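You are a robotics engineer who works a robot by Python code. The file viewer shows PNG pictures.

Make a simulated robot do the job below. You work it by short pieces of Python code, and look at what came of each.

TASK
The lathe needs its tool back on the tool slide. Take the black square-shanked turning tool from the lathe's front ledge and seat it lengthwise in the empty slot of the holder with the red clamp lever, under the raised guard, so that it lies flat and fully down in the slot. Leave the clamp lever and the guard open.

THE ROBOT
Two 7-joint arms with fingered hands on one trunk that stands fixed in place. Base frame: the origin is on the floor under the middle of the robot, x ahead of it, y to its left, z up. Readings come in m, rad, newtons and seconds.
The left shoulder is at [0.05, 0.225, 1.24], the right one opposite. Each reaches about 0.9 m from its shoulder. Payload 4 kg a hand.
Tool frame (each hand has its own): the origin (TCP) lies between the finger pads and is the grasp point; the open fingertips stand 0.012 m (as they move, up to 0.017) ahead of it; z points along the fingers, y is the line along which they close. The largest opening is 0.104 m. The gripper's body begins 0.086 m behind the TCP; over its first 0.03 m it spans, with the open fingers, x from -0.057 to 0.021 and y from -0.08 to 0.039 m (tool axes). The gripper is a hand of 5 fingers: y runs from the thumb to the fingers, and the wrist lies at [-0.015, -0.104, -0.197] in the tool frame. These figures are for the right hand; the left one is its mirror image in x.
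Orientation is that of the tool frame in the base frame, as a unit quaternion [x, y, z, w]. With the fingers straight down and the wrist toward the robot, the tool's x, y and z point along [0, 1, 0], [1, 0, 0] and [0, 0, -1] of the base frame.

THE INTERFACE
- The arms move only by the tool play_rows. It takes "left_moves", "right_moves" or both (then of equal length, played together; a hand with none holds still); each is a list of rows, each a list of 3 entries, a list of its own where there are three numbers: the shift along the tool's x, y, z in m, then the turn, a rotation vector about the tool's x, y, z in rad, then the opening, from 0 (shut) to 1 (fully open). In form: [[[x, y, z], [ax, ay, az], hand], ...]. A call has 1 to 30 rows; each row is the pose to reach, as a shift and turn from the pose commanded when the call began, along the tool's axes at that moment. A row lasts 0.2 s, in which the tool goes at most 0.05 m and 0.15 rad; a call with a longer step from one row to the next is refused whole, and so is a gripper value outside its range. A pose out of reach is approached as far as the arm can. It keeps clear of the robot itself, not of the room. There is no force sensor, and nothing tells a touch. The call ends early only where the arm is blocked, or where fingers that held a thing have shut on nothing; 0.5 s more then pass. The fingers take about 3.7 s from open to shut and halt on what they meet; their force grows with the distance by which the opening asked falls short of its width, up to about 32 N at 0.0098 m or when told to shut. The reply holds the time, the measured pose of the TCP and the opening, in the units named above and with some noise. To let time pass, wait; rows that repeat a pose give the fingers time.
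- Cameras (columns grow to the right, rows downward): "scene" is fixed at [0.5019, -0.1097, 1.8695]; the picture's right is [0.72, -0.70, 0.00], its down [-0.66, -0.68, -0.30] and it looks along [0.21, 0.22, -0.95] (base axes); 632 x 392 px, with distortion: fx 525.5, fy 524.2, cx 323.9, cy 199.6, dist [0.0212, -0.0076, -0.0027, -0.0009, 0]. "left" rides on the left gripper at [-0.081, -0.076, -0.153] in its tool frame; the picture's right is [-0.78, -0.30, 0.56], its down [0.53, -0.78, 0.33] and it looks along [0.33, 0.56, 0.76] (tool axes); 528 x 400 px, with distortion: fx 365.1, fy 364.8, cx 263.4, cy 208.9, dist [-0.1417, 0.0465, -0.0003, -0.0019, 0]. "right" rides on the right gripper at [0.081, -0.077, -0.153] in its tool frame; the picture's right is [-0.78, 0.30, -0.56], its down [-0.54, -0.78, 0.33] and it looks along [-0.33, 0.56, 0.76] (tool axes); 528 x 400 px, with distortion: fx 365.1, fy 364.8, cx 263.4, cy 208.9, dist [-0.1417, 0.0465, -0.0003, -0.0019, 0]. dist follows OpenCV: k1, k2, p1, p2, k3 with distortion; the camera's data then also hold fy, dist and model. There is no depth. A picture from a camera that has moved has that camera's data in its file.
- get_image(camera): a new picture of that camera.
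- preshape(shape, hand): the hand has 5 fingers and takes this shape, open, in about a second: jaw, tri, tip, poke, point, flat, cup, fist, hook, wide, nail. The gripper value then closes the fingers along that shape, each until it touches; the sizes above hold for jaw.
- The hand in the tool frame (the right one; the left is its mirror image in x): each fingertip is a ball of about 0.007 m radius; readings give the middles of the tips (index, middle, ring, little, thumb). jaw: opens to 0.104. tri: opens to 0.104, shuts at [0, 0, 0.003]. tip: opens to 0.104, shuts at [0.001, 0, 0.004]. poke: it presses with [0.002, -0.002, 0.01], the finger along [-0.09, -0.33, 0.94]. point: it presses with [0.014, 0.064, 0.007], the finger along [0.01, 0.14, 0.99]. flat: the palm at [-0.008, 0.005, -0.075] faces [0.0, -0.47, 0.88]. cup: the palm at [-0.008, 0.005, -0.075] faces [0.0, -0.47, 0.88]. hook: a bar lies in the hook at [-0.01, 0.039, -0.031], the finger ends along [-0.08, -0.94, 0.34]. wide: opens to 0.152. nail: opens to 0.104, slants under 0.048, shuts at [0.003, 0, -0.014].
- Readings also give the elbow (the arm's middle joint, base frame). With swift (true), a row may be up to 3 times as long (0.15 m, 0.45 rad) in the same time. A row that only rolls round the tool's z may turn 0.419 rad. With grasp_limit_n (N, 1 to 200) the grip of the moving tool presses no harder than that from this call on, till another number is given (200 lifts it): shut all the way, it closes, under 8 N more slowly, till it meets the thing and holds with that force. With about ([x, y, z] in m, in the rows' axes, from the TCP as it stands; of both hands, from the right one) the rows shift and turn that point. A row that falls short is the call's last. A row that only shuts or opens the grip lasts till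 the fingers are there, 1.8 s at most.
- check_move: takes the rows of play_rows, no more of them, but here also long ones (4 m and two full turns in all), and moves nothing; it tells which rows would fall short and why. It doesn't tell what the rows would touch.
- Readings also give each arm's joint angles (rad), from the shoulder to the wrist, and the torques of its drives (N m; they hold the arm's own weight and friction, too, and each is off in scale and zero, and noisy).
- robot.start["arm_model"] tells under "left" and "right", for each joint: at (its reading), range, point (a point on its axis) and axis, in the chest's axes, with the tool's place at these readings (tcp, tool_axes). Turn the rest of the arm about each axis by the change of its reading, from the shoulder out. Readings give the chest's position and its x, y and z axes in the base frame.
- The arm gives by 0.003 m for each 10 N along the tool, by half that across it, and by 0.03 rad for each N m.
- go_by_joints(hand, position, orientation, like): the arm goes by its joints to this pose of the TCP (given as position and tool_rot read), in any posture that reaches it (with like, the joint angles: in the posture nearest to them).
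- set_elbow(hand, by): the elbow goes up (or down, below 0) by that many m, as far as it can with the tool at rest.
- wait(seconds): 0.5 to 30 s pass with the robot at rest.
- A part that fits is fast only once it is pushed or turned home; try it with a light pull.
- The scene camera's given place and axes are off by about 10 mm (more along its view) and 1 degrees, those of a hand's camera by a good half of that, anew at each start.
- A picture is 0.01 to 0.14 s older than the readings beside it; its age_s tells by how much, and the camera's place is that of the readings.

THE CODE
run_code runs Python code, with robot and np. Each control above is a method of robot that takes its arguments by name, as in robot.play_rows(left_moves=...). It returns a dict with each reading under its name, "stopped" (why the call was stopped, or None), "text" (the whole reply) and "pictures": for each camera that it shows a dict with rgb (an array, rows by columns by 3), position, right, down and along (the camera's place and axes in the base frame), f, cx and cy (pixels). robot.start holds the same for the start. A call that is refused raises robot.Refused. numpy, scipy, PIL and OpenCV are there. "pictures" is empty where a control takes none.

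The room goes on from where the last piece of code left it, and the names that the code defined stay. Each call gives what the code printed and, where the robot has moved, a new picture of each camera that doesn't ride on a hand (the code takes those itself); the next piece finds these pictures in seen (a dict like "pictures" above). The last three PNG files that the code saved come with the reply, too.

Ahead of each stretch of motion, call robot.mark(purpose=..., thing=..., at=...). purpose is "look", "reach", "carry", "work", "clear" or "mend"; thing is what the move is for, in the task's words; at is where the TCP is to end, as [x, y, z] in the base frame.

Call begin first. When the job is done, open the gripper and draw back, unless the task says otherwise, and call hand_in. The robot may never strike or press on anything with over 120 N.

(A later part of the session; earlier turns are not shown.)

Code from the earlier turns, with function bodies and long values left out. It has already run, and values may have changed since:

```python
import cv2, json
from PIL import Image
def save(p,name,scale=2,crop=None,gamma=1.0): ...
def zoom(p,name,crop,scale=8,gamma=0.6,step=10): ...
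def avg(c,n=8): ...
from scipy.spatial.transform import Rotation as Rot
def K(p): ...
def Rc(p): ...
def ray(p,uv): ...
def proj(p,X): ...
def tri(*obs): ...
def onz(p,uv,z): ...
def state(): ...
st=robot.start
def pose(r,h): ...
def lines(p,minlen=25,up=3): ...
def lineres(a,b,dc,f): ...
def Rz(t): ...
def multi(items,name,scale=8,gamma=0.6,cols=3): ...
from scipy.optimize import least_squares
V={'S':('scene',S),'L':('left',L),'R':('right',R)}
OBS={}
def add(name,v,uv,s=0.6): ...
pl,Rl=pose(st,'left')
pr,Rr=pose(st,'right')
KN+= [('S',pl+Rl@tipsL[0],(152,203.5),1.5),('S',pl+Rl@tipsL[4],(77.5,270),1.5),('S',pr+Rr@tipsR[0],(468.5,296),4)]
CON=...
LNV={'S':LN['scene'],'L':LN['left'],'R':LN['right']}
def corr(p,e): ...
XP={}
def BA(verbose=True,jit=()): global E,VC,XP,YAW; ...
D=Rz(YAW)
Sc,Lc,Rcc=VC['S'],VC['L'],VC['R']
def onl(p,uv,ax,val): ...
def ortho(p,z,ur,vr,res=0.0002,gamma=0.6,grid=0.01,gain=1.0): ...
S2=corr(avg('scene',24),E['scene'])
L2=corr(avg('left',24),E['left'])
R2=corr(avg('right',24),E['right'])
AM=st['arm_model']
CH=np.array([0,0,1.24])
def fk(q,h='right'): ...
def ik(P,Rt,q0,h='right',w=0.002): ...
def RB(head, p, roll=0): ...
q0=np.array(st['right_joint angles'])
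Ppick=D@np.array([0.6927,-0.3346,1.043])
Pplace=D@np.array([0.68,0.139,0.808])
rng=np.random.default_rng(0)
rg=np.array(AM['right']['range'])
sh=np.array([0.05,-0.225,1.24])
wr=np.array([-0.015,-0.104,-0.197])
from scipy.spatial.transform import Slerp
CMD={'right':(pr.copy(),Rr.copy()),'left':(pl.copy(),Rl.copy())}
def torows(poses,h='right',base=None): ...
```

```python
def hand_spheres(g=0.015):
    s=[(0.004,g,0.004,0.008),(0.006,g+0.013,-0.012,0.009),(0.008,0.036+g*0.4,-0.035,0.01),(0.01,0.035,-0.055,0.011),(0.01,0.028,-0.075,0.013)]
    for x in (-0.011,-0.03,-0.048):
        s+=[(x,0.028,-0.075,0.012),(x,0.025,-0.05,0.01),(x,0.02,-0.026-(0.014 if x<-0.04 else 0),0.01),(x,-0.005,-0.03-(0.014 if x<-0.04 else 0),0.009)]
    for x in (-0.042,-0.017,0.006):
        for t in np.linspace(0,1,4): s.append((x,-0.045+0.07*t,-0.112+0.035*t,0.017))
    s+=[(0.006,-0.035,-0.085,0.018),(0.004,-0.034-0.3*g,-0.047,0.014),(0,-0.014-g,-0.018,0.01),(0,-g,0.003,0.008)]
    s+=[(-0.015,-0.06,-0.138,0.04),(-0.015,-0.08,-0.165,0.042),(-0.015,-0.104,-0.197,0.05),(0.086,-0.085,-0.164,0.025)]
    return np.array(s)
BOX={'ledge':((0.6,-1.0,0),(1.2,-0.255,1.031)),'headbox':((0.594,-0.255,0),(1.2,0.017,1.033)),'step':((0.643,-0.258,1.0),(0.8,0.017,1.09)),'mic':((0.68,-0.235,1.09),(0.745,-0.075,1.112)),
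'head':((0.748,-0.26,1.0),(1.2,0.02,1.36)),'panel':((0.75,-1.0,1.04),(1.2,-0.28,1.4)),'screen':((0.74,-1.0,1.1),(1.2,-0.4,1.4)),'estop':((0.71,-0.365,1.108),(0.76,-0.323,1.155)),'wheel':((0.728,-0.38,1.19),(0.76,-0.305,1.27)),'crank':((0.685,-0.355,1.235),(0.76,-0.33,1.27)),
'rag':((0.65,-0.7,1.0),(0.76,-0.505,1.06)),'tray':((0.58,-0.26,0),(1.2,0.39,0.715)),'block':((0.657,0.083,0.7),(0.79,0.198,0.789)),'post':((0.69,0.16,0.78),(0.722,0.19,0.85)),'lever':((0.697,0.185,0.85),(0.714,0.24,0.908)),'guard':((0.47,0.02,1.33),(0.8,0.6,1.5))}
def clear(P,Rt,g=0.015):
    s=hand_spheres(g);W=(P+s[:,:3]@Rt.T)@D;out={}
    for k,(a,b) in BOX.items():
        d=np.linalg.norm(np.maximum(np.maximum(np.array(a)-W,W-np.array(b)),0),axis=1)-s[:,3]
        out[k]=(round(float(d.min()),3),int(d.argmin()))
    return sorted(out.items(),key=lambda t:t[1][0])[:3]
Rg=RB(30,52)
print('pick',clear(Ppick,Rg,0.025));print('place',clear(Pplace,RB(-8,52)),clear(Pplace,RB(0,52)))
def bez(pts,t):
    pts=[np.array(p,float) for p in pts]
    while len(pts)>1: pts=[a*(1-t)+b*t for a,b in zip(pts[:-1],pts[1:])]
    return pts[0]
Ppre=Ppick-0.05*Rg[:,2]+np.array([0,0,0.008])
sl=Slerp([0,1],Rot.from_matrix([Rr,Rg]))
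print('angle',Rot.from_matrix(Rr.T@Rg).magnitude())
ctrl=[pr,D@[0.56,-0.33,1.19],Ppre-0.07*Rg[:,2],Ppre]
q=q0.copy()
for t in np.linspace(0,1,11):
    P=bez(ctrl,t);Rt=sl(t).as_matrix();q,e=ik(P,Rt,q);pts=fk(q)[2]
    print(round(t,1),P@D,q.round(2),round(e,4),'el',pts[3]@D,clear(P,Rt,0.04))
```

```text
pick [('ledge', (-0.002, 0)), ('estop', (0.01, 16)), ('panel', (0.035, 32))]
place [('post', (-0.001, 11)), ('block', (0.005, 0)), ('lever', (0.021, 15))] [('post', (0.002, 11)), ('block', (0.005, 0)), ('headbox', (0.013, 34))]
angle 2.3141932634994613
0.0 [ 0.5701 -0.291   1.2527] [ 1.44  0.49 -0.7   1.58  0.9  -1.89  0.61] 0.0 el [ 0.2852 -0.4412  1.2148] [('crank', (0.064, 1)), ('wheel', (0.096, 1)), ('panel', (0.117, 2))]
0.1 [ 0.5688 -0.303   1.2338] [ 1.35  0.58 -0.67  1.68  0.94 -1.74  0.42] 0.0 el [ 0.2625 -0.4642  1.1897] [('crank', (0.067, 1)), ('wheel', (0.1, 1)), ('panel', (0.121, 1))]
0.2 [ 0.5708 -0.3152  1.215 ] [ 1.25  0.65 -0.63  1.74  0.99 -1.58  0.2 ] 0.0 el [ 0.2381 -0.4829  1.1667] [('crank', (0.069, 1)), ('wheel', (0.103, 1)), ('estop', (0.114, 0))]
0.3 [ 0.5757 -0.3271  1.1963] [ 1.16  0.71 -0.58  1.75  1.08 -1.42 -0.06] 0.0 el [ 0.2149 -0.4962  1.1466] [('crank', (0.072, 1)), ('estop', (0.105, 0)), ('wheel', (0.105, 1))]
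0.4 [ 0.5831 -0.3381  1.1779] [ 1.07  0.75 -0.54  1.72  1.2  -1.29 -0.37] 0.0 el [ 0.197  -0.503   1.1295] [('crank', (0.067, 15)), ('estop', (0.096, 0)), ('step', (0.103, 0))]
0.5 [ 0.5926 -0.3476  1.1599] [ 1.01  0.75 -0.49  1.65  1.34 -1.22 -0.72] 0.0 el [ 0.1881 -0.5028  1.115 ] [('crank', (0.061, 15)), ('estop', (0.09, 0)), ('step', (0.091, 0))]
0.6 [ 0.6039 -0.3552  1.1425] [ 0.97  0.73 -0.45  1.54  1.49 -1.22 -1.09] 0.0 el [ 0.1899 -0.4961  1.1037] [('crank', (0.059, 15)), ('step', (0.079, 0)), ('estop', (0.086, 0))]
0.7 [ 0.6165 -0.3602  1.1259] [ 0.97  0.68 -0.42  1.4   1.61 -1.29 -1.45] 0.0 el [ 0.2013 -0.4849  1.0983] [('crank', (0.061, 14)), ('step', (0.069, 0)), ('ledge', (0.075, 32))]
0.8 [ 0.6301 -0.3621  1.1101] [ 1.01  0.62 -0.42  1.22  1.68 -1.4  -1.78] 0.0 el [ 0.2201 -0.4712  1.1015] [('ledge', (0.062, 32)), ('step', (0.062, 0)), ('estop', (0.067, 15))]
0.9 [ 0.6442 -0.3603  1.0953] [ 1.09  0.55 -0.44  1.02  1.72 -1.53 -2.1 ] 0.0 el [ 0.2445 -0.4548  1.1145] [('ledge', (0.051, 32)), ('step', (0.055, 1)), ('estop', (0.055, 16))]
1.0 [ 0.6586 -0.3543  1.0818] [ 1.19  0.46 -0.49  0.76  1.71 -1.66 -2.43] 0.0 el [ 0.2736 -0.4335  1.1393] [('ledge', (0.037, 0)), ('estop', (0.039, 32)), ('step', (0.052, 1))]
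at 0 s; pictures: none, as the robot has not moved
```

```python
LOG=[]
def play(poses,h='right',**kw):
    rows=torows(poses,h)
    r=robot.play_rows(**{h+'_moves':rows},**kw);LOG.append(r)
    p,Rm=pose(r,h)
    if r['stopped'] is None: CMD[h]=(poses[-1][0].copy(),poses[-1][1].copy())
    else: print('STOPPED',r['stopped'],r['text'])
    print('t',r['time'],'tcp lathe',p@D,'err',(p-poses[-1][0])@D,'rot err',Rot.from_matrix(Rm@poses[-1][1].T).as_rotvec()@D,'open',r[h+'_opening'])
    print('q',r[h+'_joint angles'],'tau',r[h+'_joint torques'],'elbow',np.array(r[h+'_elbow'])@D);print('tips',r[h+'_fingertips'])
    return r
robot.mark(purpose='reach',thing='black turning tool',at=Ppick.tolist())
r=robot.preshape(shape='tip',hand='right');print(r['text'])
n=14
poses=[]
for i in range(1,n+1):
    s=i/n;t=0.6*(0.5*s+0.5*(3*s*s-2*s**3))
    poses.append((bez(ctrl,t),sl(t).as_matrix(),1-0.55*s))
r1=play(poses)
R1=avg('right',8);S1=avg('scene',8)
save(R1,'a.png',2,gamma=0.7);save(S1,'b.png',2,gamma=0.7)
```

```text
time: 0.9
left_position: [0.4211, 0.1902, 1.2445]
left_tool_rot: [0.681, 0.733, 0.0, 0.0]
left_opening: 0.1037
left_shape: jaw
left_fingertips: [[-0.0068, 0.0569, 0.0027], [0.0102, 0.0593, 0.0035], [0.0283, 0.0599, -0.0005], [0.043, 0.0567, -0.0185], [-0.0004, -0.0593, 0.0021]]
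left_joint angles: [1.751, 0.902, -1.03, 2.234, 1.429, -1.913, 1.29]
left_joint torques: [13.05, -1.45, 5.88, -2.92, -0.55, 0.14, 0.06]
left_elbow: [0.2742, 0.4901, 1.2915]
right_position: [0.615, -0.1769, 1.2527]
right_tool_rot: [0.681, 0.732, 0.0, 0.0]
right_opening: 0.1035
right_shape: tip
right_fingertips: [[0.001, 0.0585, 0.0025], [-0.0095, -0.0042, -0.0418], [-0.0248, -0.0072, -0.0498], [-0.0357, -0.0099, -0.0538], [0.0004, -0.059, 0.0022]]
right_joint angles: [1.443, 0.489, -0.702, 1.573, 0.897, -1.888, 0.604]
right_joint torques: [19.09, 0.22, 5.42, 0.79, -0.2, 0.77, -0.12]
right_elbow: [0.3648, -0.3766, 1.2157]
chest position: [-0.0001, -0.0007, 1.2406]
chest axes: [[1.0, 0.0, 0.0], [0.0, 1.0, 0.0], [0.0, 0.0, 1.0]]
t 4.2 tcp lathe [ 0.604  -0.3542  1.1437] err [0.0001 0.0009 0.0012] rot err [-0.0006 -0.0019 -0.0019] open 0.0462
q [0.998, 0.759, -0.51, 1.538, 1.527, -1.175, -1.084] tau [17.56, 4.47, 5.91, 2.75, 0.58, 1.0, 0.0] elbow [ 0.1833 -0.5022  1.112 ]
tips [[-0.0002, 0.0303, 0.0042], [-0.0094, -0.0044, -0.0474], [-0.0255, -0.0067, -0.0556], [-0.036, -0.0083, -0.0622], [0.0005, -0.0303, 0.0026]]
at 4 s; pictures: scene, a.png, b.png
```

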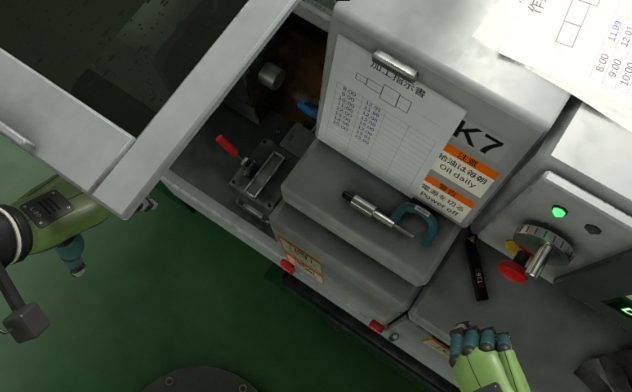

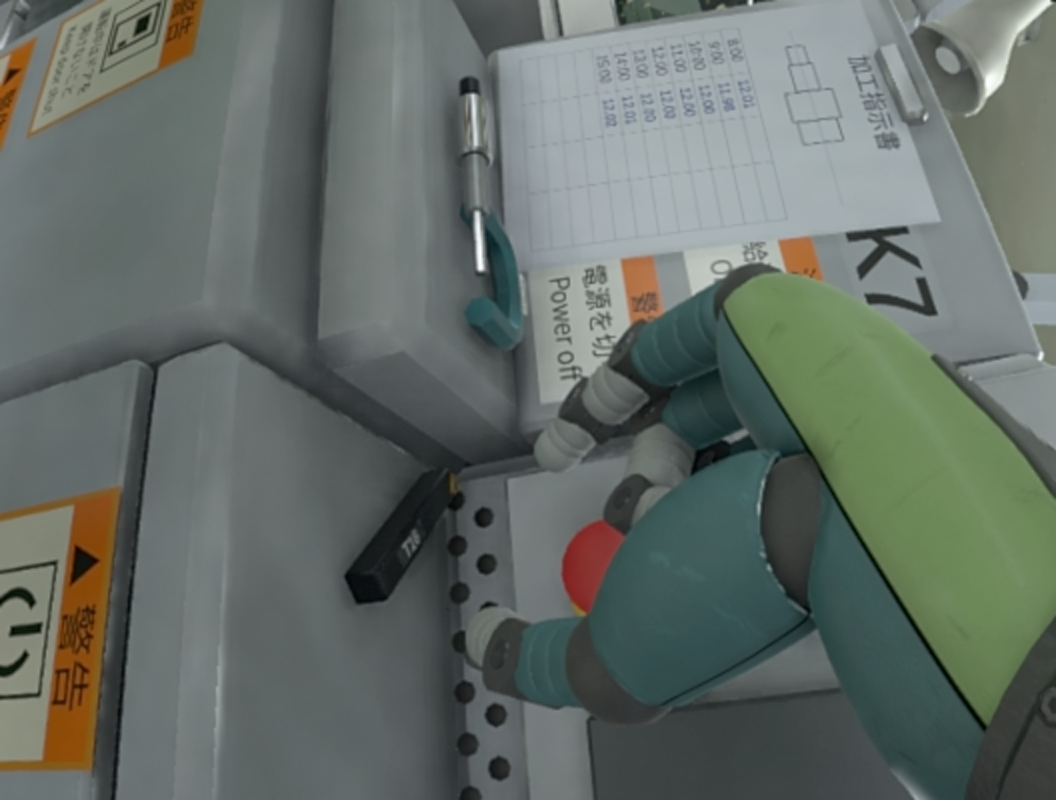

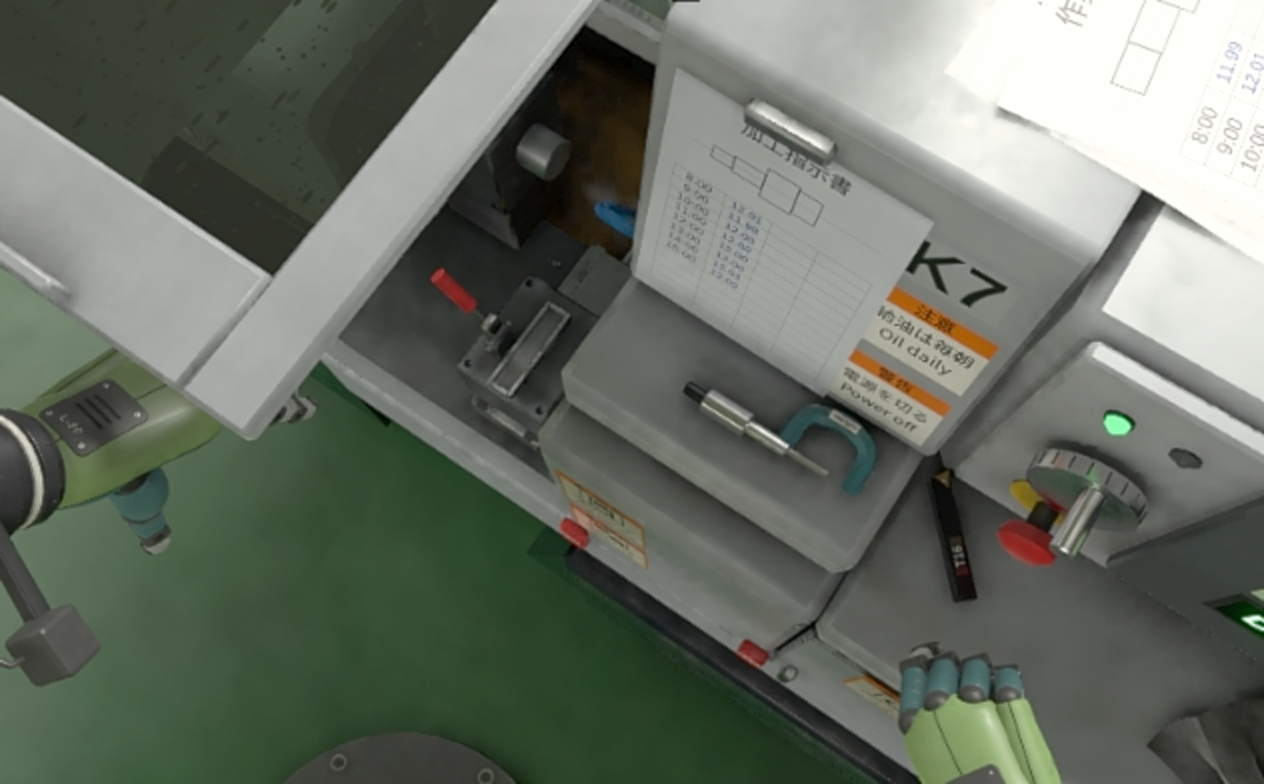

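```python
R1c=corr(R1,E['right'])
for n in ['insert','label 1','mic tip','mic end','mic neck','label corner','orange l','paper bl','lab tr','estop']: print(n,proj(R1c,XP[n]))
multi([(R1,(165,225,245,310)),(S1,(445,225,525,310))],'a.png',8,gamma=0.45,cols=2)
multi([(R1,(220,15,290,75)),(R1,(220,110,290,170)),(R1,(250,160,320,220)),(R1,(295,105,365,165)),(R1,(375,10,445,80)),(R1,(415,85,485,145))],'b.png',6)
multi([(S1,(345,60,415,120)),(S1,(440,100,510,160)),(S1,(405,135,475,195)),(R1,(0,0,70,75)),(R1,(60,0,130,60)),(R1,(20,225,90,285))],'c.png',6)
```

```text
insert [[224.3497 242.5012]]
label 1 [[203.1149 270.5975]]
mic tip [[240.9573 134.1694]]
mic end [[235.8103  38.6905]]
mic neck [[236.5236  49.3985]]
label corner [[268.8778 200.7127]]
orange l [[326.2471 127.264 ]]
paper bl [[244.4739  24.7835]]
lab tr [[94.1169 23.0541]]
estop [[304.033  282.8245]]
at 4 s; pictures: a.png, b.png, c.png
```

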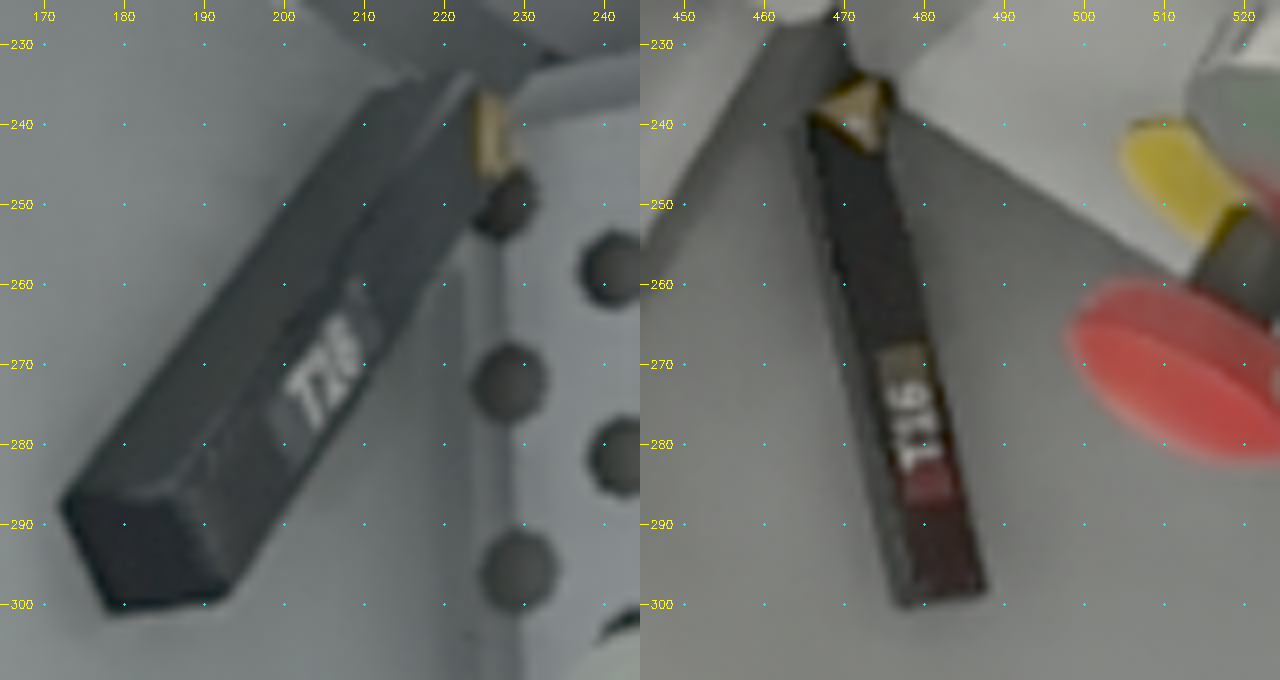

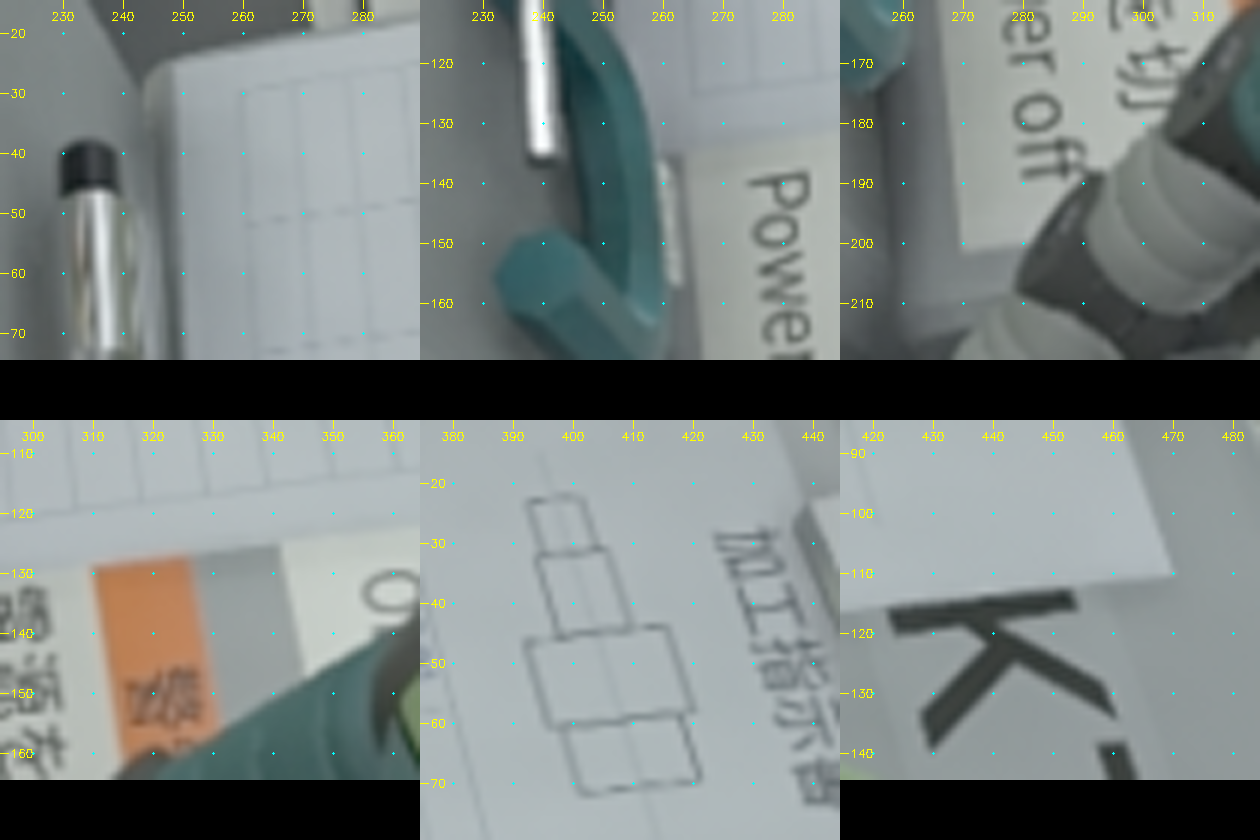

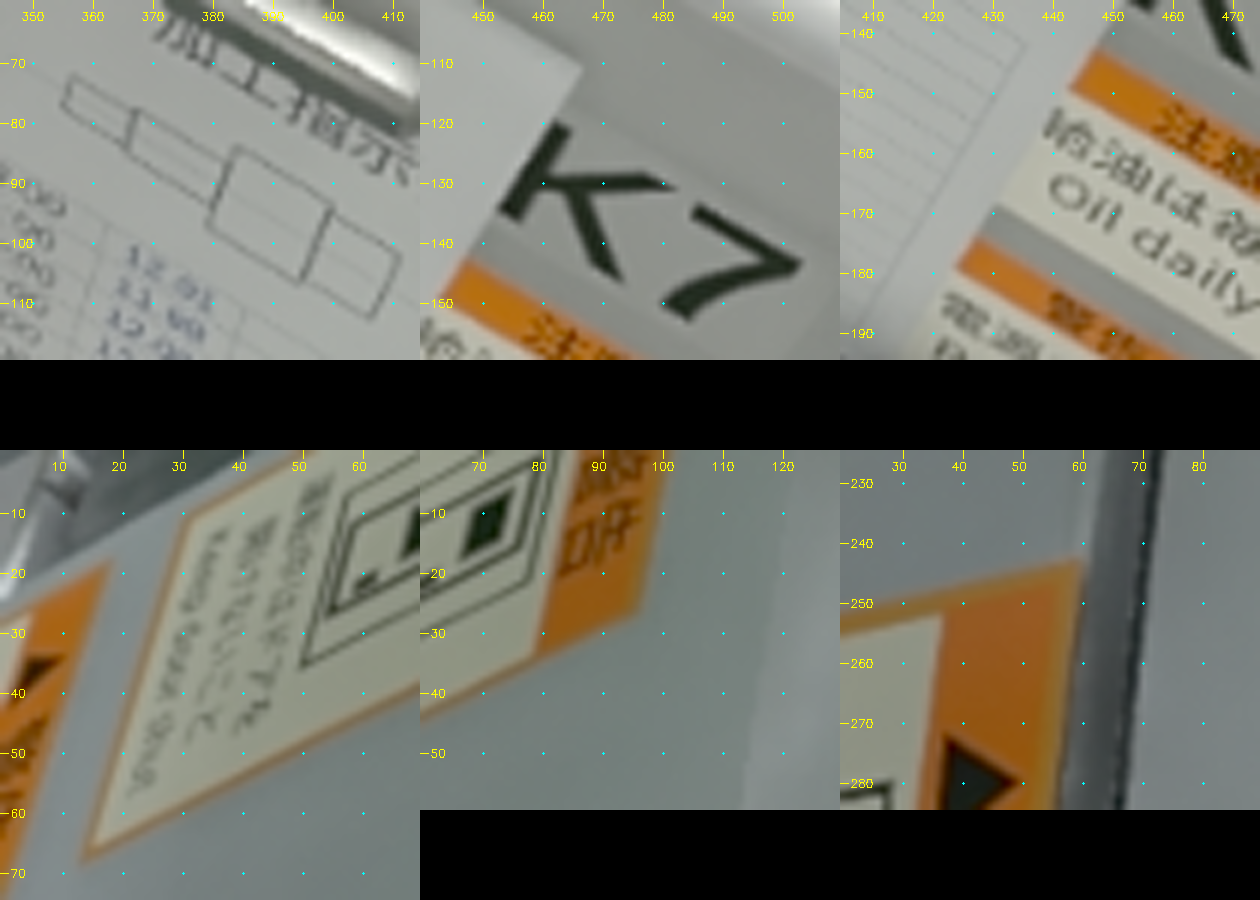

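```python
V['R1']=('right',R1)
for n,uv,s in [('insert',(226.5,241.5),1),('label 1',(205.2,271.3),0.7),('mic tip',(240,135.7),0.7),('mic end',(234.3,39),1.2),('mic neck',(235,48.5),1.5),('label corner',(269.6,201.5),0.5),('orange l',(326,127),0.7),('lab tr',(96,27),0.7)]: add(n,'R1',uv,s)
for n,a,b in [('dr1',(411.3,102),(421.5,69.5)),('dr2',(406.5,112.7),(401.3,72)),('dr3',(383.8,83.7),(415.8,43.5)),('dr4',(379,96.8),(392,46)),('dr5',(356.3,72),(401.3,21.8)),('paper tr',(466.8,110.6),(470.3,110.3)),('K tip',(482.5,131),(460.7,134.3)),('K foot',(473.8,146.7),(430,139.5))]:
    add(n,'S',a,0.5);add(n,'R1',b,0.5)
add('lab br','R1',(12.7,68.7),0.7);add('lab br','L',(471.7,162),0.7)
add('lab2 tl','R1',(18.3,17.3),0.7);add('lab2 tl','L',(421,207.7),0.7);add('lab2 tl','S',(285,251),1.2)
add('lab3 tl','R1',(60,242.5),0.7);add('lab3 tl','R',(163,298.5),1)
add('tail tr','R1',(193,299.5),0.7);add('tail tr','R',(229.3,230.2),0.6);add('tail tr','S',(488,298.7),0.6)
add('tail tl','R1',(186.3,285.5),0.7);add('tail tl','R',(219,234.3),0.9);add('tail tl','S',(478.7,300),0.9)
add('tail bl','R1',(171.5,287.5),0.7);add('tail bl','R',(214,236.8),0.6);add('tail bl','S',(476,300.6),0.7)
add('tail br','R1',(177.8,301.7),0.7)
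add('head bl','R1',(211,235.7),1);add('head bl','R',(185.3,164),0.6);add('head bl','S',(463,240.5),1)
add('head tl','R1',(222,233.3),1);add('head tl','R',(190,158.8),1);add('head tl','S',(465.5,238.3),0.8)
CON+=[('tail br','tail bl',2,0.0002),('tail br','tail tr',0,0.0003),('tail br','tail tr',1,0.0003),('tail bl','tail tl',0,0.0003),('tail bl','tail tl',1,0.0003),('tail tr','tail tl',2,0.0002),('head bl','tail bl',2,0.0003),('head tl','tail tl',2,0.0003)]
def addlines(v):
    c,p=V[v];a,b,ls,u=lines(p);Dc=Rc(corr(p,E[c])).T@Rz(YAW)
    res=np.array([lineres(a,b,Dc[:,i],1) for i in range(3)]).T/(np.linalg.norm(a-b,axis=1)[:,None]/2)
    cl=np.abs(res).argmin(1);ok=np.abs(res).min(1)<np.radians(1.5);LNV[v]=(a[ok],b[ok],cl[ok])
addlines('R1')
BA(jit=('R','R1'));D=Rz(YAW)
```

```text
cost 124.68240823951555 yaw 11.045807922677849 0.142980516238729
scene [-0.4357 -0.6086  1.032 ] [ 0.0006 -0.0057 -0.0049] sd [0.1323 0.1205 0.1404] [0.0018 0.0019 0.0018]
left [ 0.1537  0.5095 -1.0175] [ 0.0008 -0.0019  0.0139] sd [0.1939 0.1253 0.1156] [0.0011 0.0012 0.0019]
right [-0.1743  0.029   0.223 ] [-0.0012  0.0022 -0.0086] sd [0.1553 0.1    0.0995] [0.0009 0.001  0.0012]
hole far-left    [0.7324 0.3352 0.7898] lathe [0.783  0.1886 0.7898] sd [0.0022 0.0023 0.0046] {'S': 0.1, 'L': 0.1}
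hole near-left   [0.6199 0.3132 0.7898] lathe [0.6685 0.1886 0.7898] sd [0.0017 0.0021 0.0046] {'S': 0.1, 'L': 0.0}
hole near-right  [0.6385 0.2184 0.7898] lathe [0.6685 0.092  0.7898] sd [0.0017 0.0016 0.0046] {'S': 0.1, 'L': 0.1}
rim far-left     [0.7313 0.3001 0.8008] lathe [0.7753 0.1544 0.8008] sd [0.0028 0.0026 0.0057] {'S': 0.6, 'L': 0.8}
rim far-right    [0.7371 0.2704 0.8008] lathe [0.7753 0.1241 0.8008] sd [0.0028 0.0024 0.0057] {'S': 0.2, 'L': 0.2}
rim near-left    [0.6187 0.2781 0.8008] lathe [0.6606 0.1544 0.8008] sd [0.0021 0.0024 0.0057] {'S': 0.2, 'L': 0.2}
rim near-right   [0.6245 0.2483 0.8008] lathe [0.6606 0.1241 0.8008] sd [0.0022 0.0022 0.0057] {'S': 0.6, 'L': 0.5}
lever end        [0.6507 0.3631 0.9006] lathe [0.7082 0.2317 0.9006] sd [0.0032 0.0039 0.007 ] {'S': 0.2, 'L': 0.2}
lever base       [0.656  0.3252 0.864 ] lathe [0.7062 0.1935 0.864 ] sd [0.0034 0.0037 0.0078] {'S': 0.6, 'L': 0.5}
red stop         [0.5783 0.1098 0.7097] lathe [ 0.5886 -0.0031  0.7097] sd [0.0018 0.0015 0.0075] {'S': 0.4, 'L': 0.2}
mic end          [0.6934 0.0572 1.0996] lathe [ 0.6915 -0.0767  1.0996] sd [0.0014 0.0013 0.0016] {'S': 0.4, 'L': 1.0, 'R1': 1.4}
insert           [ 0.7963 -0.1318  1.0496] lathe [ 0.7563 -0.2819  1.0496] sd [0.0016 0.001  0.0019] {'S': 0.4, 'R': 0.3, 'R1': 0.5}
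label 1          [ 0.7572 -0.1802  1.0491] lathe [ 0.7086 -0.3219  1.0491] sd [0.0013 0.0009 0.0016] {'S': 0.1, 'R': 0.3, 'R1': 0.3}
mic tip          [ 0.7194 -0.0654  1.0976] lathe [ 0.6936 -0.2021  1.0976] sd [0.0011 0.0009 0.0015] {'S': 0.9, 'R': 0.4, 'R1': 0.4}
mic anvil        [ 0.7263 -0.0873  1.0874] lathe [ 0.6962 -0.2248  1.0874] sd [0.0077 0.0022 0.0145] {'S': 0.1, 'R': 0.0}
label corner     [ 0.7846 -0.101   1.1025] lathe [ 0.7507 -0.2494  1.1025] sd [0.0012 0.0009 0.0014] {'S': 0.1, 'R': 0.1, 'R1': 0.1}
orange r         [ 0.7963 -0.0985  1.1716] lathe [ 0.7627 -0.2492  1.1716] sd [0.0013 0.0009 0.0014] {'S': 0.5, 'R': 0.1}
orange l         [ 0.7817 -0.0227  1.1716] lathe [ 0.7628 -0.172   1.1716] sd [0.0012 0.001  0.0014] {'S': 0.6, 'R': 0.5, 'R1': 0.8}
oil corner       [ 0.8001 -0.0981  1.1875] lathe [ 0.7664 -0.2495  1.1875] sd [0.002  0.0009 0.0022] {'S': 0.1, 'R': 0.1}
green            [ 0.7968 -0.172   1.3067] lathe [ 0.749  -0.3215  1.3067] sd [0.0016 0.0009 0.0014] {'S': 0.2, 'R': 0.1}
redstop2         [ 0.6235 -0.1217  0.7097] lathe [ 0.5886 -0.2389  0.7097] sd [0.0019 0.0012 0.0075] {'S': 0.3, 'R': 0.2}
estop            [ 0.767  -0.2007  1.138 ] lathe [ 0.7144 -0.344   1.138 ] sd [0.0061 0.0031 0.0088] {'S': 0.5, 'R': 0.4}
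step corner      [ 0.6857 -0.1221  1.0312] lathe [ 0.6495 -0.2512  1.0312] sd [0.0087 0.0026 0.0234] {'S': 0.5, 'R': 0.3}
ledge corner     [ 0.6437 -0.137   1.0133] lathe [ 0.6056 -0.2578  1.0133] sd [0.0086 0.0034 0.0322] {'S': 0.4, 'R': 0.3}
lab tl           [0.5883 0.11   0.9926] lathe [ 0.5985 -0.0048  0.9926] sd [0.001  0.0012 0.0017] {'S': 1.2, 'L': 0.4}
lab tr           [0.6063 0.0186 0.9926] lathe [ 0.5986 -0.0979  0.9926] sd [0.001  0.0011 0.0017] {'S': 0.6, 'L': 0.2, 'R1': 0.4}
lab2 br          [0.6043 0.0185 0.7382] lathe [ 0.5967 -0.0976  0.7382] sd [0.0021 0.0013 0.0064] {'S': 0.1, 'L': 0.0}
paper bl         [0.7348 0.1571 1.0903] lathe [0.7513 0.0134 1.0903] sd [0.0019 0.0014 0.0026] {'S': 0.6, 'L': 0.4}
mic neck         [0.6971 0.0413 1.0998] lathe [ 0.6921 -0.093   1.0998] sd [0.0012 0.0011 0.0017] {'S': 1.0, 'L': 0.3, 'R': 0.4, 'R1': 2.6}
hole far-right   [0.7509 0.2403 0.7898] lathe [0.783  0.092  0.7898] sd [0.0023 0.0018 0.0046] {'L': 0.1}
dr1              [0.7913 0.0402 1.2903] lathe [ 0.7843 -0.1121  1.2903] sd [0.0012 0.0011 0.0013] {'S': 0.0, 'R1': 0.0}
dr2              [0.7872 0.0402 1.2671] lathe [ 0.7803 -0.1113  1.2671] sd [0.0012 0.0011 0.0013] {'S': 0.0, 'R1': 0.0}
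dr3              [0.784  0.0803 1.2946] lathe [ 0.7848 -0.0714  1.2946] sd [0.0012 0.0011 0.0013] {'S': 0.1, 'R1': 0.1}
dr4              [0.7791 0.081  1.2665] lathe [ 0.7801 -0.0698  1.2665] sd [0.0012 0.0011 0.0013] {'S': 0.2, 'R1': 0.2}
dr5              [0.7751 0.1188 1.2873] lathe [ 0.7835 -0.0319  1.2873] sd [0.0012 0.0012 0.0014] {'S': 0.1, 'R1': 0.0}
paper tr         [ 0.8102 -0.0216  1.3261] lathe [ 0.7911 -0.1764  1.3261] sd [0.0012 0.001  0.0013] {'S': 0.2, 'R1': 0.2}
K tip            [ 0.8132 -0.0488  1.3075] lathe [ 0.7888 -0.2037  1.3075] sd [0.0012 0.001  0.0013] {'S': 0.1, 'R1': 0.0}
K foot           [ 0.8073 -0.0514  1.2747] lathe [ 0.7825 -0.2051  1.2747] sd [0.0012 0.001  0.0013] {'S': 0.1, 'R1': 0.1}
lab br           [0.6062 0.0183 0.8753] lathe [ 0.5985 -0.0981  0.8753] sd [0.0012 0.0013 0.0022] {'R1': 0.2, 'L': 0.3}
lab2 tl          [0.5883 0.11   0.8539] lathe [ 0.5985 -0.0048  0.8539] sd [0.0012 0.0014 0.0023] {'R1': 0.3, 'L': 0.4, 'S': 1.7}
lab3 tl          [ 0.6464 -0.1947  0.9938] lathe [ 0.5972 -0.315   0.9938] sd [0.0014 0.001  0.0021] {'R1': 0.0, 'R': 0.0}
tail tr          [ 0.7424 -0.2114  1.0479] lathe [ 0.6881 -0.3497  1.0479] sd [0.0012 0.0008 0.0014] {'R1': 0.4, 'R': 0.2, 'S': 0.3}
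tail tl          [ 0.7307 -0.2028  1.0478] lathe [ 0.6783 -0.339   1.0478] sd [0.0011 0.0008 0.0014] {'R1': 0.5, 'R': 1.0, 'S': 0.2}
tail bl          [ 0.7308 -0.2027  1.0336] lathe [ 0.6784 -0.339   1.0336] sd [0.0011 0.0008 0.0015] {'R1': 0.3, 'R': 0.3, 'S': 0.5}
tail br          [ 0.7424 -0.2114  1.0336] lathe [ 0.6881 -0.3497  1.0336] sd [0.0012 0.0008 0.0015] {'R1': 0.2}
head bl          [ 0.79   -0.1246  1.0336] lathe [ 0.7515 -0.2737  1.0336] sd [0.0014 0.001  0.0015] {'R1': 0.4, 'R': 0.2, 'S': 0.3}
head tl          [ 0.7902 -0.1245  1.0478] lathe [ 0.7517 -0.2736  1.0478] sd [0.0014 0.0011 0.0014] {'R1': 0.9, 'R': 0.4, 'S': 0.4}
[('L', [-1.2, -0.6]), ('L', [-0.6, 0.3]), ('L', [-0.7, 0.7]), ('R', [-0.3, 0.6]), ('R', [-1.4, 1.8]), ('R', [-0.8, 2.1]), ('R', [1.3, -1.3]), ('S', [0.7, -0.3]), ('S', [0.1, 0.8]), ('S', [0.7, -2.6])]
at 4 s; pictures: none, as the robot has not moved
```

```python
hd=np.radians(41.8);dl=np.array([np.cos(hd),np.sin(hd),0])
tail=np.array([0.6832,-0.3444,1.041])
pinch=tail+0.0145*dl;pinch[2]=1.0435
Rg=RB(31,53)
Ppick=D@pinch-0.0035*Rg[:,2]
print('wrist dist',np.linalg.norm(Ppick+Rg@wr-sh),clear(Ppick,Rg,0.022))
Ppre=Ppick-0.028*Rg[:,2]+np.array([0,0,0.006])
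p0,R0=CMD['right'];sl=Slerp([0,1],Rot.from_matrix([R0,Rg]))
ctrl=[p0,Ppre-0.05*Rg[:,2],Ppre]
n=12;poses=[]
for i in range(1,n+1):
    s=i/n;t=(0.5*s+0.5*(3*s*s-2*s**3));tr=min(1,t*1.1)
    poses.append((bez(ctrl,t),sl(tr).as_matrix(),0.45-0.13*s))
print([clear(P,Rt,0.025)[0] for P,Rt,g in poses])
r2=play(poses)
R2=avg('right',8);S2=avg('scene',8)
save(R2,'a.png',2,gamma=0.7);zoom(S2,'b.png',(420,200,632,392),5,step=20)
```

```text
wrist dist 0.6725562099972768 [('ledge', (0.001, 0)), ('estop', (0.012, 16)), ('panel', (0.037, 32))]
[('crank', (0.059, 15)), ('crank', (0.059, 14)), ('crank', (0.06, 14)), ('crank', (0.062, 14)), ('ledge', (0.064, 32)), ('ledge', (0.057, 32)), ('ledge', (0.05, 32)), ('ledge', (0.044, 32)), ('ledge', (0.038, 0)), ('ledge', (0.032, 0)), ('ledge', (0.027, 0)), ('ledge', (0.024, 0))]
t 7.1 tcp lathe [ 0.6729 -0.3481  1.0691] err [ 0.0004 -0.0004  0.0006] rot err [-0.0015 -0.0024  0.0039] open 0.0316
q [1.239, 0.426, -0.548, 0.632, 1.742, -1.646, -2.532] tau [20.89, 2.21, 3.6, 4.64, 1.23, 0.37, 0.02] elbow [ 0.2865 -0.423   1.1521]
tips [[0.0, 0.024, 0.0036], [-0.0094, -0.0044, -0.0474], [-0.0255, -0.0067, -0.0556], [-0.0378, -0.0078, -0.0609], [0.0009, -0.0253, 0.0029]]
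at 7 s; pictures: scene, a.png, b.png
```

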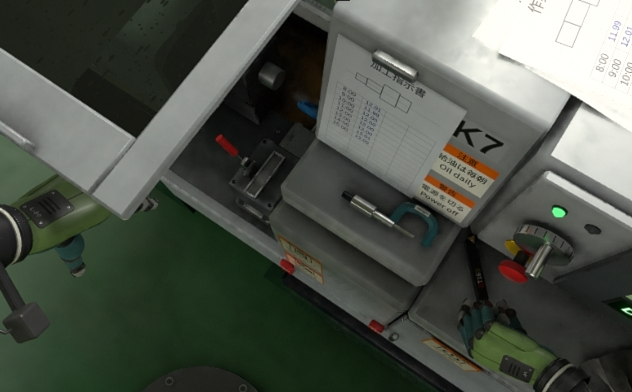

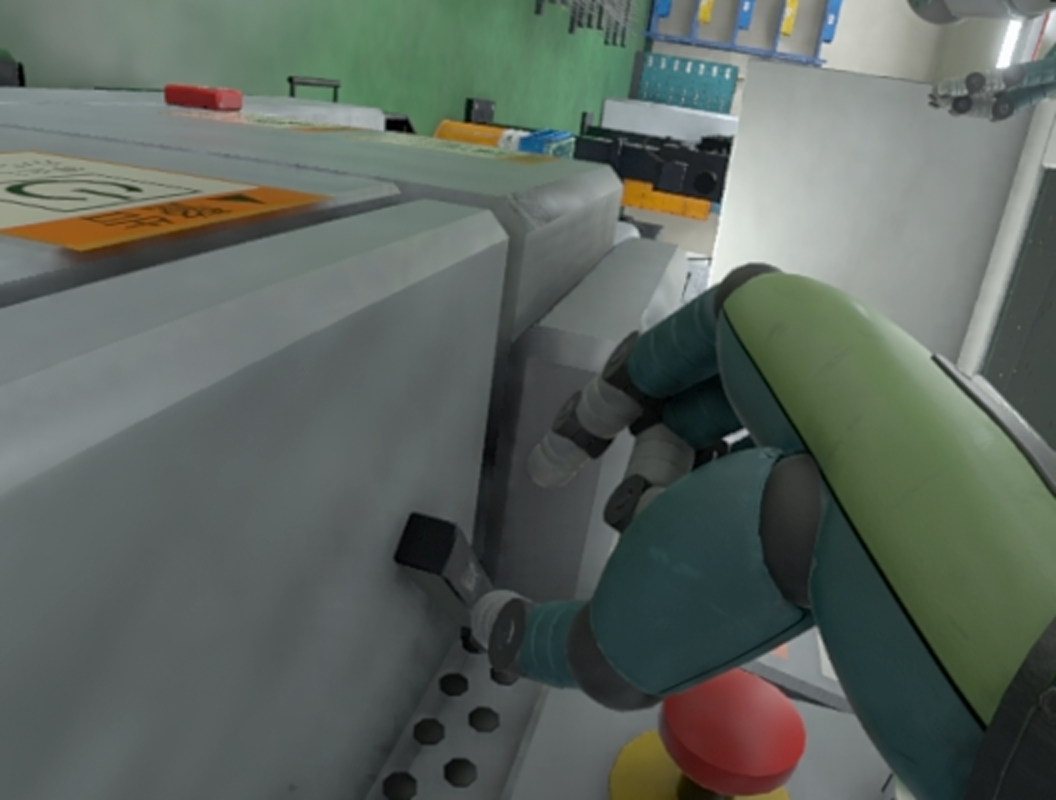

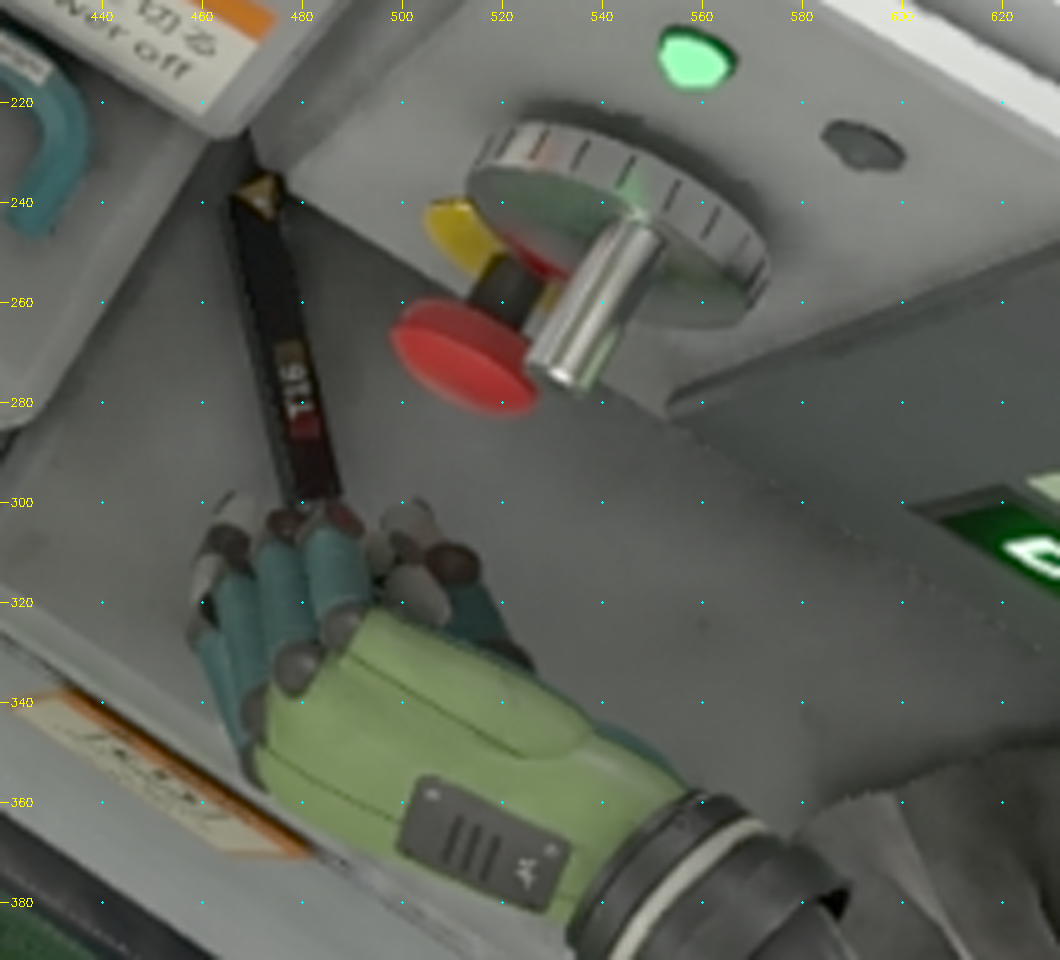

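```python
R2c=corr(R2,E['right']);Sc=VC['S']
for n in ['tail tr','tail tl','tail bl','tail br','lab3 tl','estop','label 1']: print(n,proj(R2c,XP[n]))
def tipsW(r,h='right'):
    p,Rm=pose(r,h);return p+np.array(r[h+'_fingertips'])@Rm.T
print(proj(R2c,tipsW(r2)[[0,4]]),proj(Sc,tipsW(r2)[[0,4]]),proj(VC['R1'],tipsW(r1)[[0,4]]), proj(R2c,tipsW(r2,'left')))
multi([(R2,(185,210,305,340))],'a.png',8,gamma=0.5,cols=1)
multi([(R2,(320,325,410,400)),(R2,(110,70,200,145)),(R1,(250,190,340,265)),(R1,(215,285,305,360))],'b.png',6,cols=2)
```

```text
tail tr [[224.0998 284.5656]]
tail tl [[232.036  260.6781]]
tail bl [[209.1738 254.5446]]
tail br [[200.7208 277.9468]]
lab3 tl [[172.2163  98.0544]]
estop [[371.4805 355.2769]]
label 1 [[238.4102 287.224 ]]
[[273.0745 235.4187]
 [245.6554 313.7878]] [[469.6308 302.1336]
 [502.6143 304.4697]] [[278.4592 226.5557]
 [246.0077 322.8501]] [[473.4694  41.4865]
 [469.0731  45.0865]
 [468.1702  47.9747]
 [477.5003  49.5648]
 [494.4118 -42.9452]]
at 7 s; pictures: a.png, b.png
```

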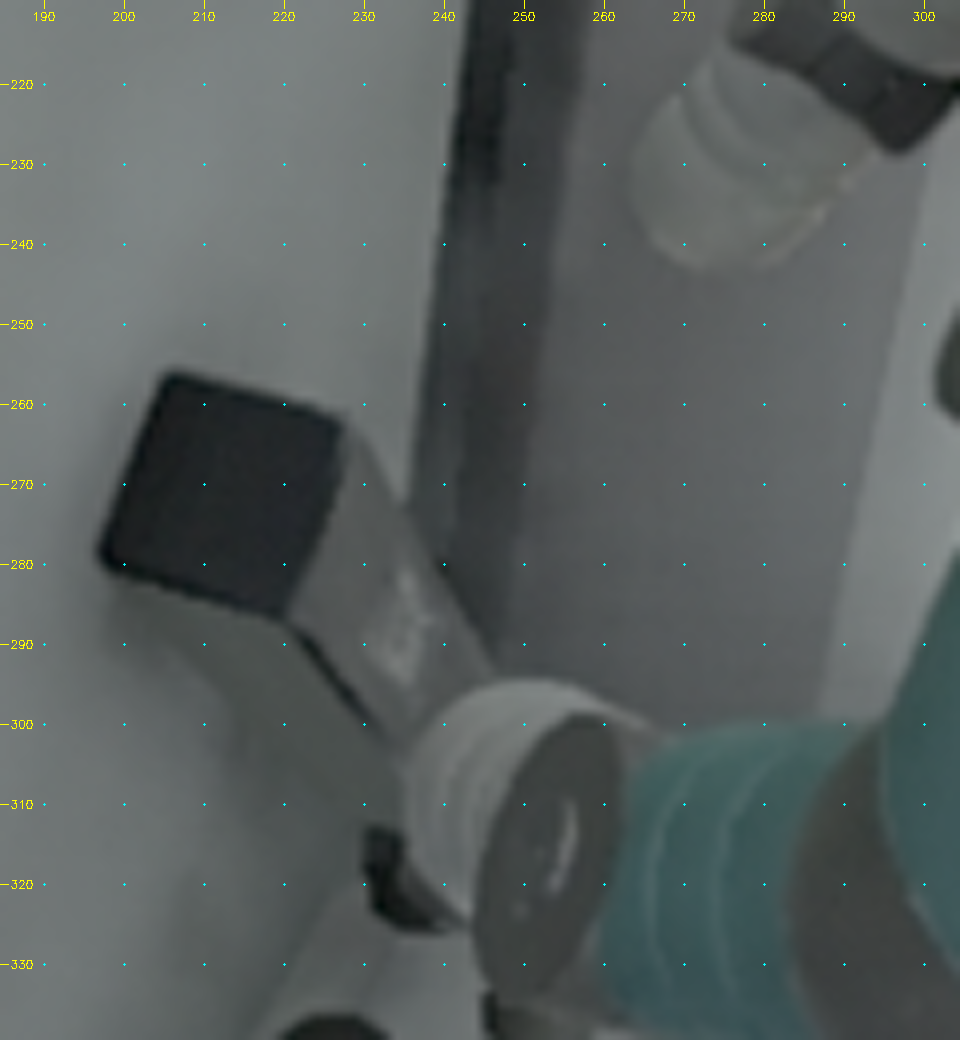

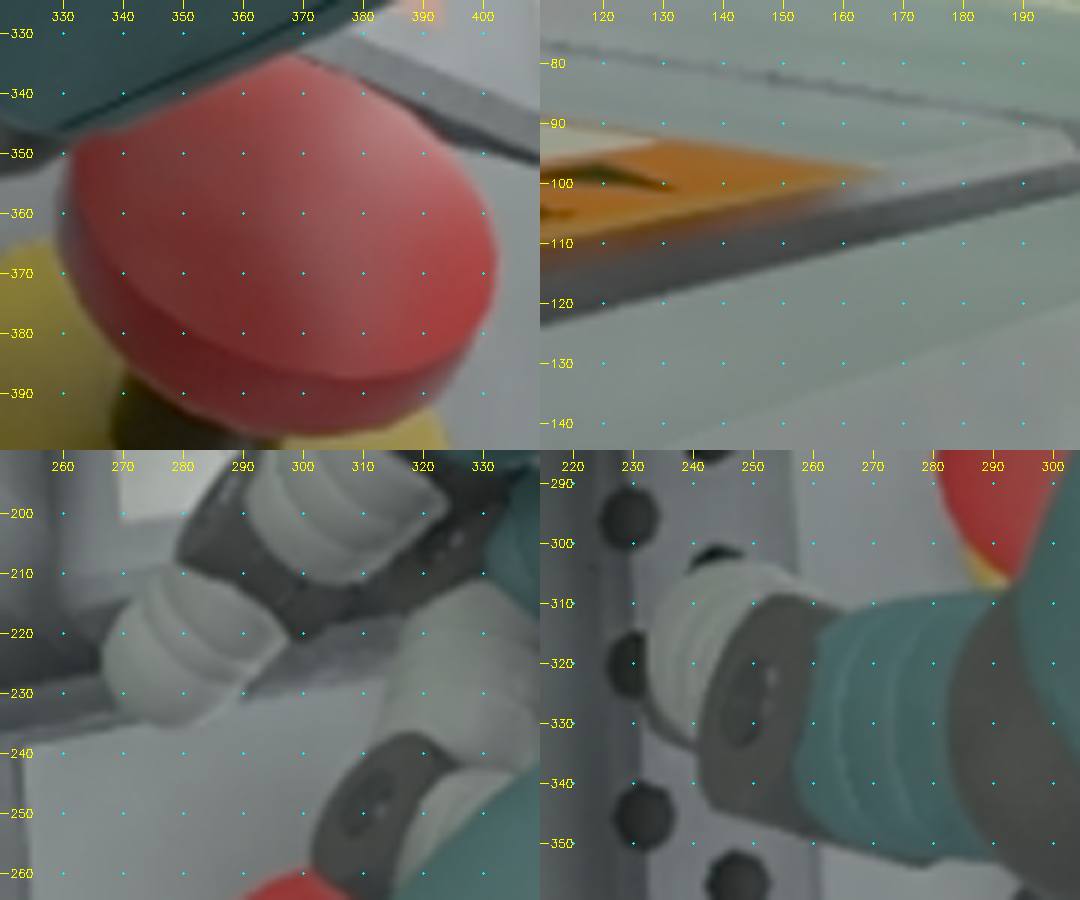

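```python
V['R2']=('right',R2)
for n,uv,s in [('tail bl',(205.2,255.2),0.6),('tail tl',(228.5,261.3),0.6),('tail tr',(220.3,287.3),0.6),('tail br',(196,280.3),0.6),('lab3 tl',(168,98.5),1),('estop',(367.5,358),2),('label 1',(235,288),1.5)]: add(n,'R2',uv,s)
t2=tipsW(r2);t1=tipsW(r1)
KN+=[('R2',t2[0],(275.3,231.5),2),('R2',t2[4],(249,309),2.5),('R1',t1[0],(278.5,223.8),2),('R1',t1[4],(246.5,317.5),2.5),('S',t2[0],(468,303),1.5),('S',t2[4],(501,304),1.5)]
addlines('R2')
BA(verbose=False,jit=('R','R1','R2'));D=Rz(YAW)
def rep(ns):
    for n in ns: print(n.ljust(14),XP[n]@D,{v:(proj(VC[v],XP[n])[0]-o[0]).round(1).tolist() for v,o in OBS[n].items()})
rep(['tail tr','tail tl','tail bl','tail br','head bl','head tl','estop','lab3 tl','rim near-left','rim far-right'])
print([(v,(proj(VC[v],W)[0]-uv).round(1).tolist()) for v,W,uv,s in KN])
print(t2[[0,4]]@D)
for v in ('R','R1','R2'): print(v,(VC[v]['position']-corr(V[v][1],E['right'])['position'])@D)
```

```text
cost 141.68075240586398 yaw 11.115082556300024 0.1176837250399886
scene [-0.3528 -0.5612  0.9446] [ 0.0007 -0.0052 -0.007 ] sd [0.128  0.1166 0.1161] [0.0017 0.0018 0.0016]
left [ 0.0944  0.4779 -1.0627] [ 0.0009 -0.002   0.0145] sd [0.1759 0.1192 0.0999] [0.0011 0.0012 0.0018]
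right [0.024  0.1    0.2035] [-0.0018  0.0041 -0.0085] sd [0.124  0.069  0.0814] [0.0006 0.0007 0.001 ]
tail tr        [ 0.6904 -0.3519  1.0459] {'R1': [-0.1, 0.4], 'R': [0.5, -0.4], 'S': [0.3, -0.6], 'R2': [-0.1, -0.4]}
tail tl        [ 0.6797 -0.341   1.0459] {'R1': [-0.4, -0.5], 'R': [0.8, -0.6], 'S': [0.0, -0.1], 'R2': [0.0, 0.2]}
tail bl        [ 0.6798 -0.3409  1.0314] {'R1': [-0.5, -0.4], 'R': [0.2, 0.2], 'S': [0.3, 0.3], 'R2': [-0.0, 0.1]}
tail br        [ 0.6904 -0.352   1.0313] {'R1': [0.1, 0.2], 'R2': [0.3, -0.2]}
head bl        [ 0.7537 -0.2754  1.0314] {'R1': [-0.4, 0.5], 'R': [-0.2, -0.1], 'S': [0.2, 0.1]}
head tl        [ 0.7537 -0.2752  1.0459] {'R1': [0.8, 0.4], 'R': [-0.4, -0.0], 'S': [-0.2, 0.3]}
estop          [ 0.7164 -0.3465  1.1358] {'S': [0.1, -0.5], 'R': [0.3, 0.2], 'R2': [-0.0, -0.1]}
lab3 tl        [ 0.5985 -0.3168  0.9912] {'R1': [-0.1, 0.0], 'R': [0.0, -0.2], 'R2': [0.1, 0.0]}
rim near-left  [0.6627 0.1551 0.7964] {'S': [-0.1, 0.1], 'L': [0.0, -0.1]}
rim far-right  [0.7781 0.1246 0.7964] {'S': [0.2, 0.1], 'L': [0.2, -0.2]}
[('L', [-1.2, -1.0]), ('L', [-0.6, -0.1]), ('L', [-0.8, 0.3]), ('R', [-0.6, -0.1]), ('R', [-1.7, 1.2]), ('R', [-0.9, 1.4]), ('R', [1.3, -2.1]), ('S', [0.7, -0.1]), ('S', [0.2, 0.6]), ('S', [-0.4, -2.3]), ('R2', [-1.5, 2.0]), ('R2', [-2.6, 2.6]), ('R1', [1.1, -0.5]), ('R1', [0.8, 1.6]), ('S', [0.6, -0.4]), ('S', [0.5, 0.9])]
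[[ 0.6625 -0.3269  1.0669]
 [ 0.6871 -0.3696  1.0667]]
R [ 0.0005 -0.0001  0.0003]
R1 [-0.0001 -0.0004 -0.0002]
R2 [ 0.0002 -0.     -0.0001]
at 7 s; pictures: none, as the robot has not moved
```

```python
hd=np.radians(41.6);dl=np.array([np.cos(hd),np.sin(hd),0]);nl=np.array([-dl[1],dl[0],0])
tail=np.array([0.6851,-0.3464,1.0385])
pinch=tail+0.0145*dl-0.0003*nl;pinch[2]=1.0402
Rg=RB(30.5,53)
Ppick=D@pinch-0.0035*Rg[:,2]
BOX['estop']=((0.713,-0.367,1.114),(0.76,-0.326,1.157))
print('wrist dist',np.linalg.norm(Ppick+Rg@wr-sh),clear(Ppick,Rg,0.022))
p0,R0=CMD['right'];sl=Slerp([0,1],Rot.from_matrix([R0,Rg]))
ctrl=[p0,Ppick+np.array([0,0,0.012]),Ppick]
robot.mark(purpose='reach',thing='black turning tool',at=Ppick.tolist())
n=8;poses=[]
for i in range(1,n+1):
    s=i/n;t=np.sin(s*np.pi/2)*0.7+0.3*s
    poses.append((bez(ctrl,t),sl(min(t,1)).as_matrix(),0.32-0.06*s))
r3=play(poses)
R3=avg('right',8);S3=avg('scene',8)
save(R3,'a.png',2,gamma=0.7);zoom(S3,'b.png',(440,220,560,340),8);zoom(R3,'c.png',(205,215,325,335),8,gamma=0.5)
print(tipsW(r3)[[0,4]]@D)
```

```text
wrist dist 0.6743886194864379 [('ledge', (-0.002, 0)), ('estop', (0.014, 16)), ('panel', (0.035, 32))]
t 9.0 tcp lathe [ 0.6951 -0.339   1.0426] err [ 0.0014 -0.0005  0.0003] rot err [-0.0005 -0.0031  0.0046] open 0.0257
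q [1.319, 0.321, -0.569, 0.36, 1.702, -1.621, -2.686] tau [22.8, 0.53, 2.37, 4.55, 1.28, 0.08, -0.02] elbow [ 0.3101 -0.3927  1.1725]
tips [[0.0001, 0.0216, 0.0046], [-0.0094, -0.0044, -0.0474], [-0.0255, -0.0067, -0.0556], [-0.0378, -0.0078, -0.0609], [-0.0004, -0.0218, 0.0031]]
[[ 0.6872 -0.3186  1.0397]
 [ 0.7086 -0.3563  1.0411]]
at 9 s; pictures: scene, a.png, b.png, c.png
```

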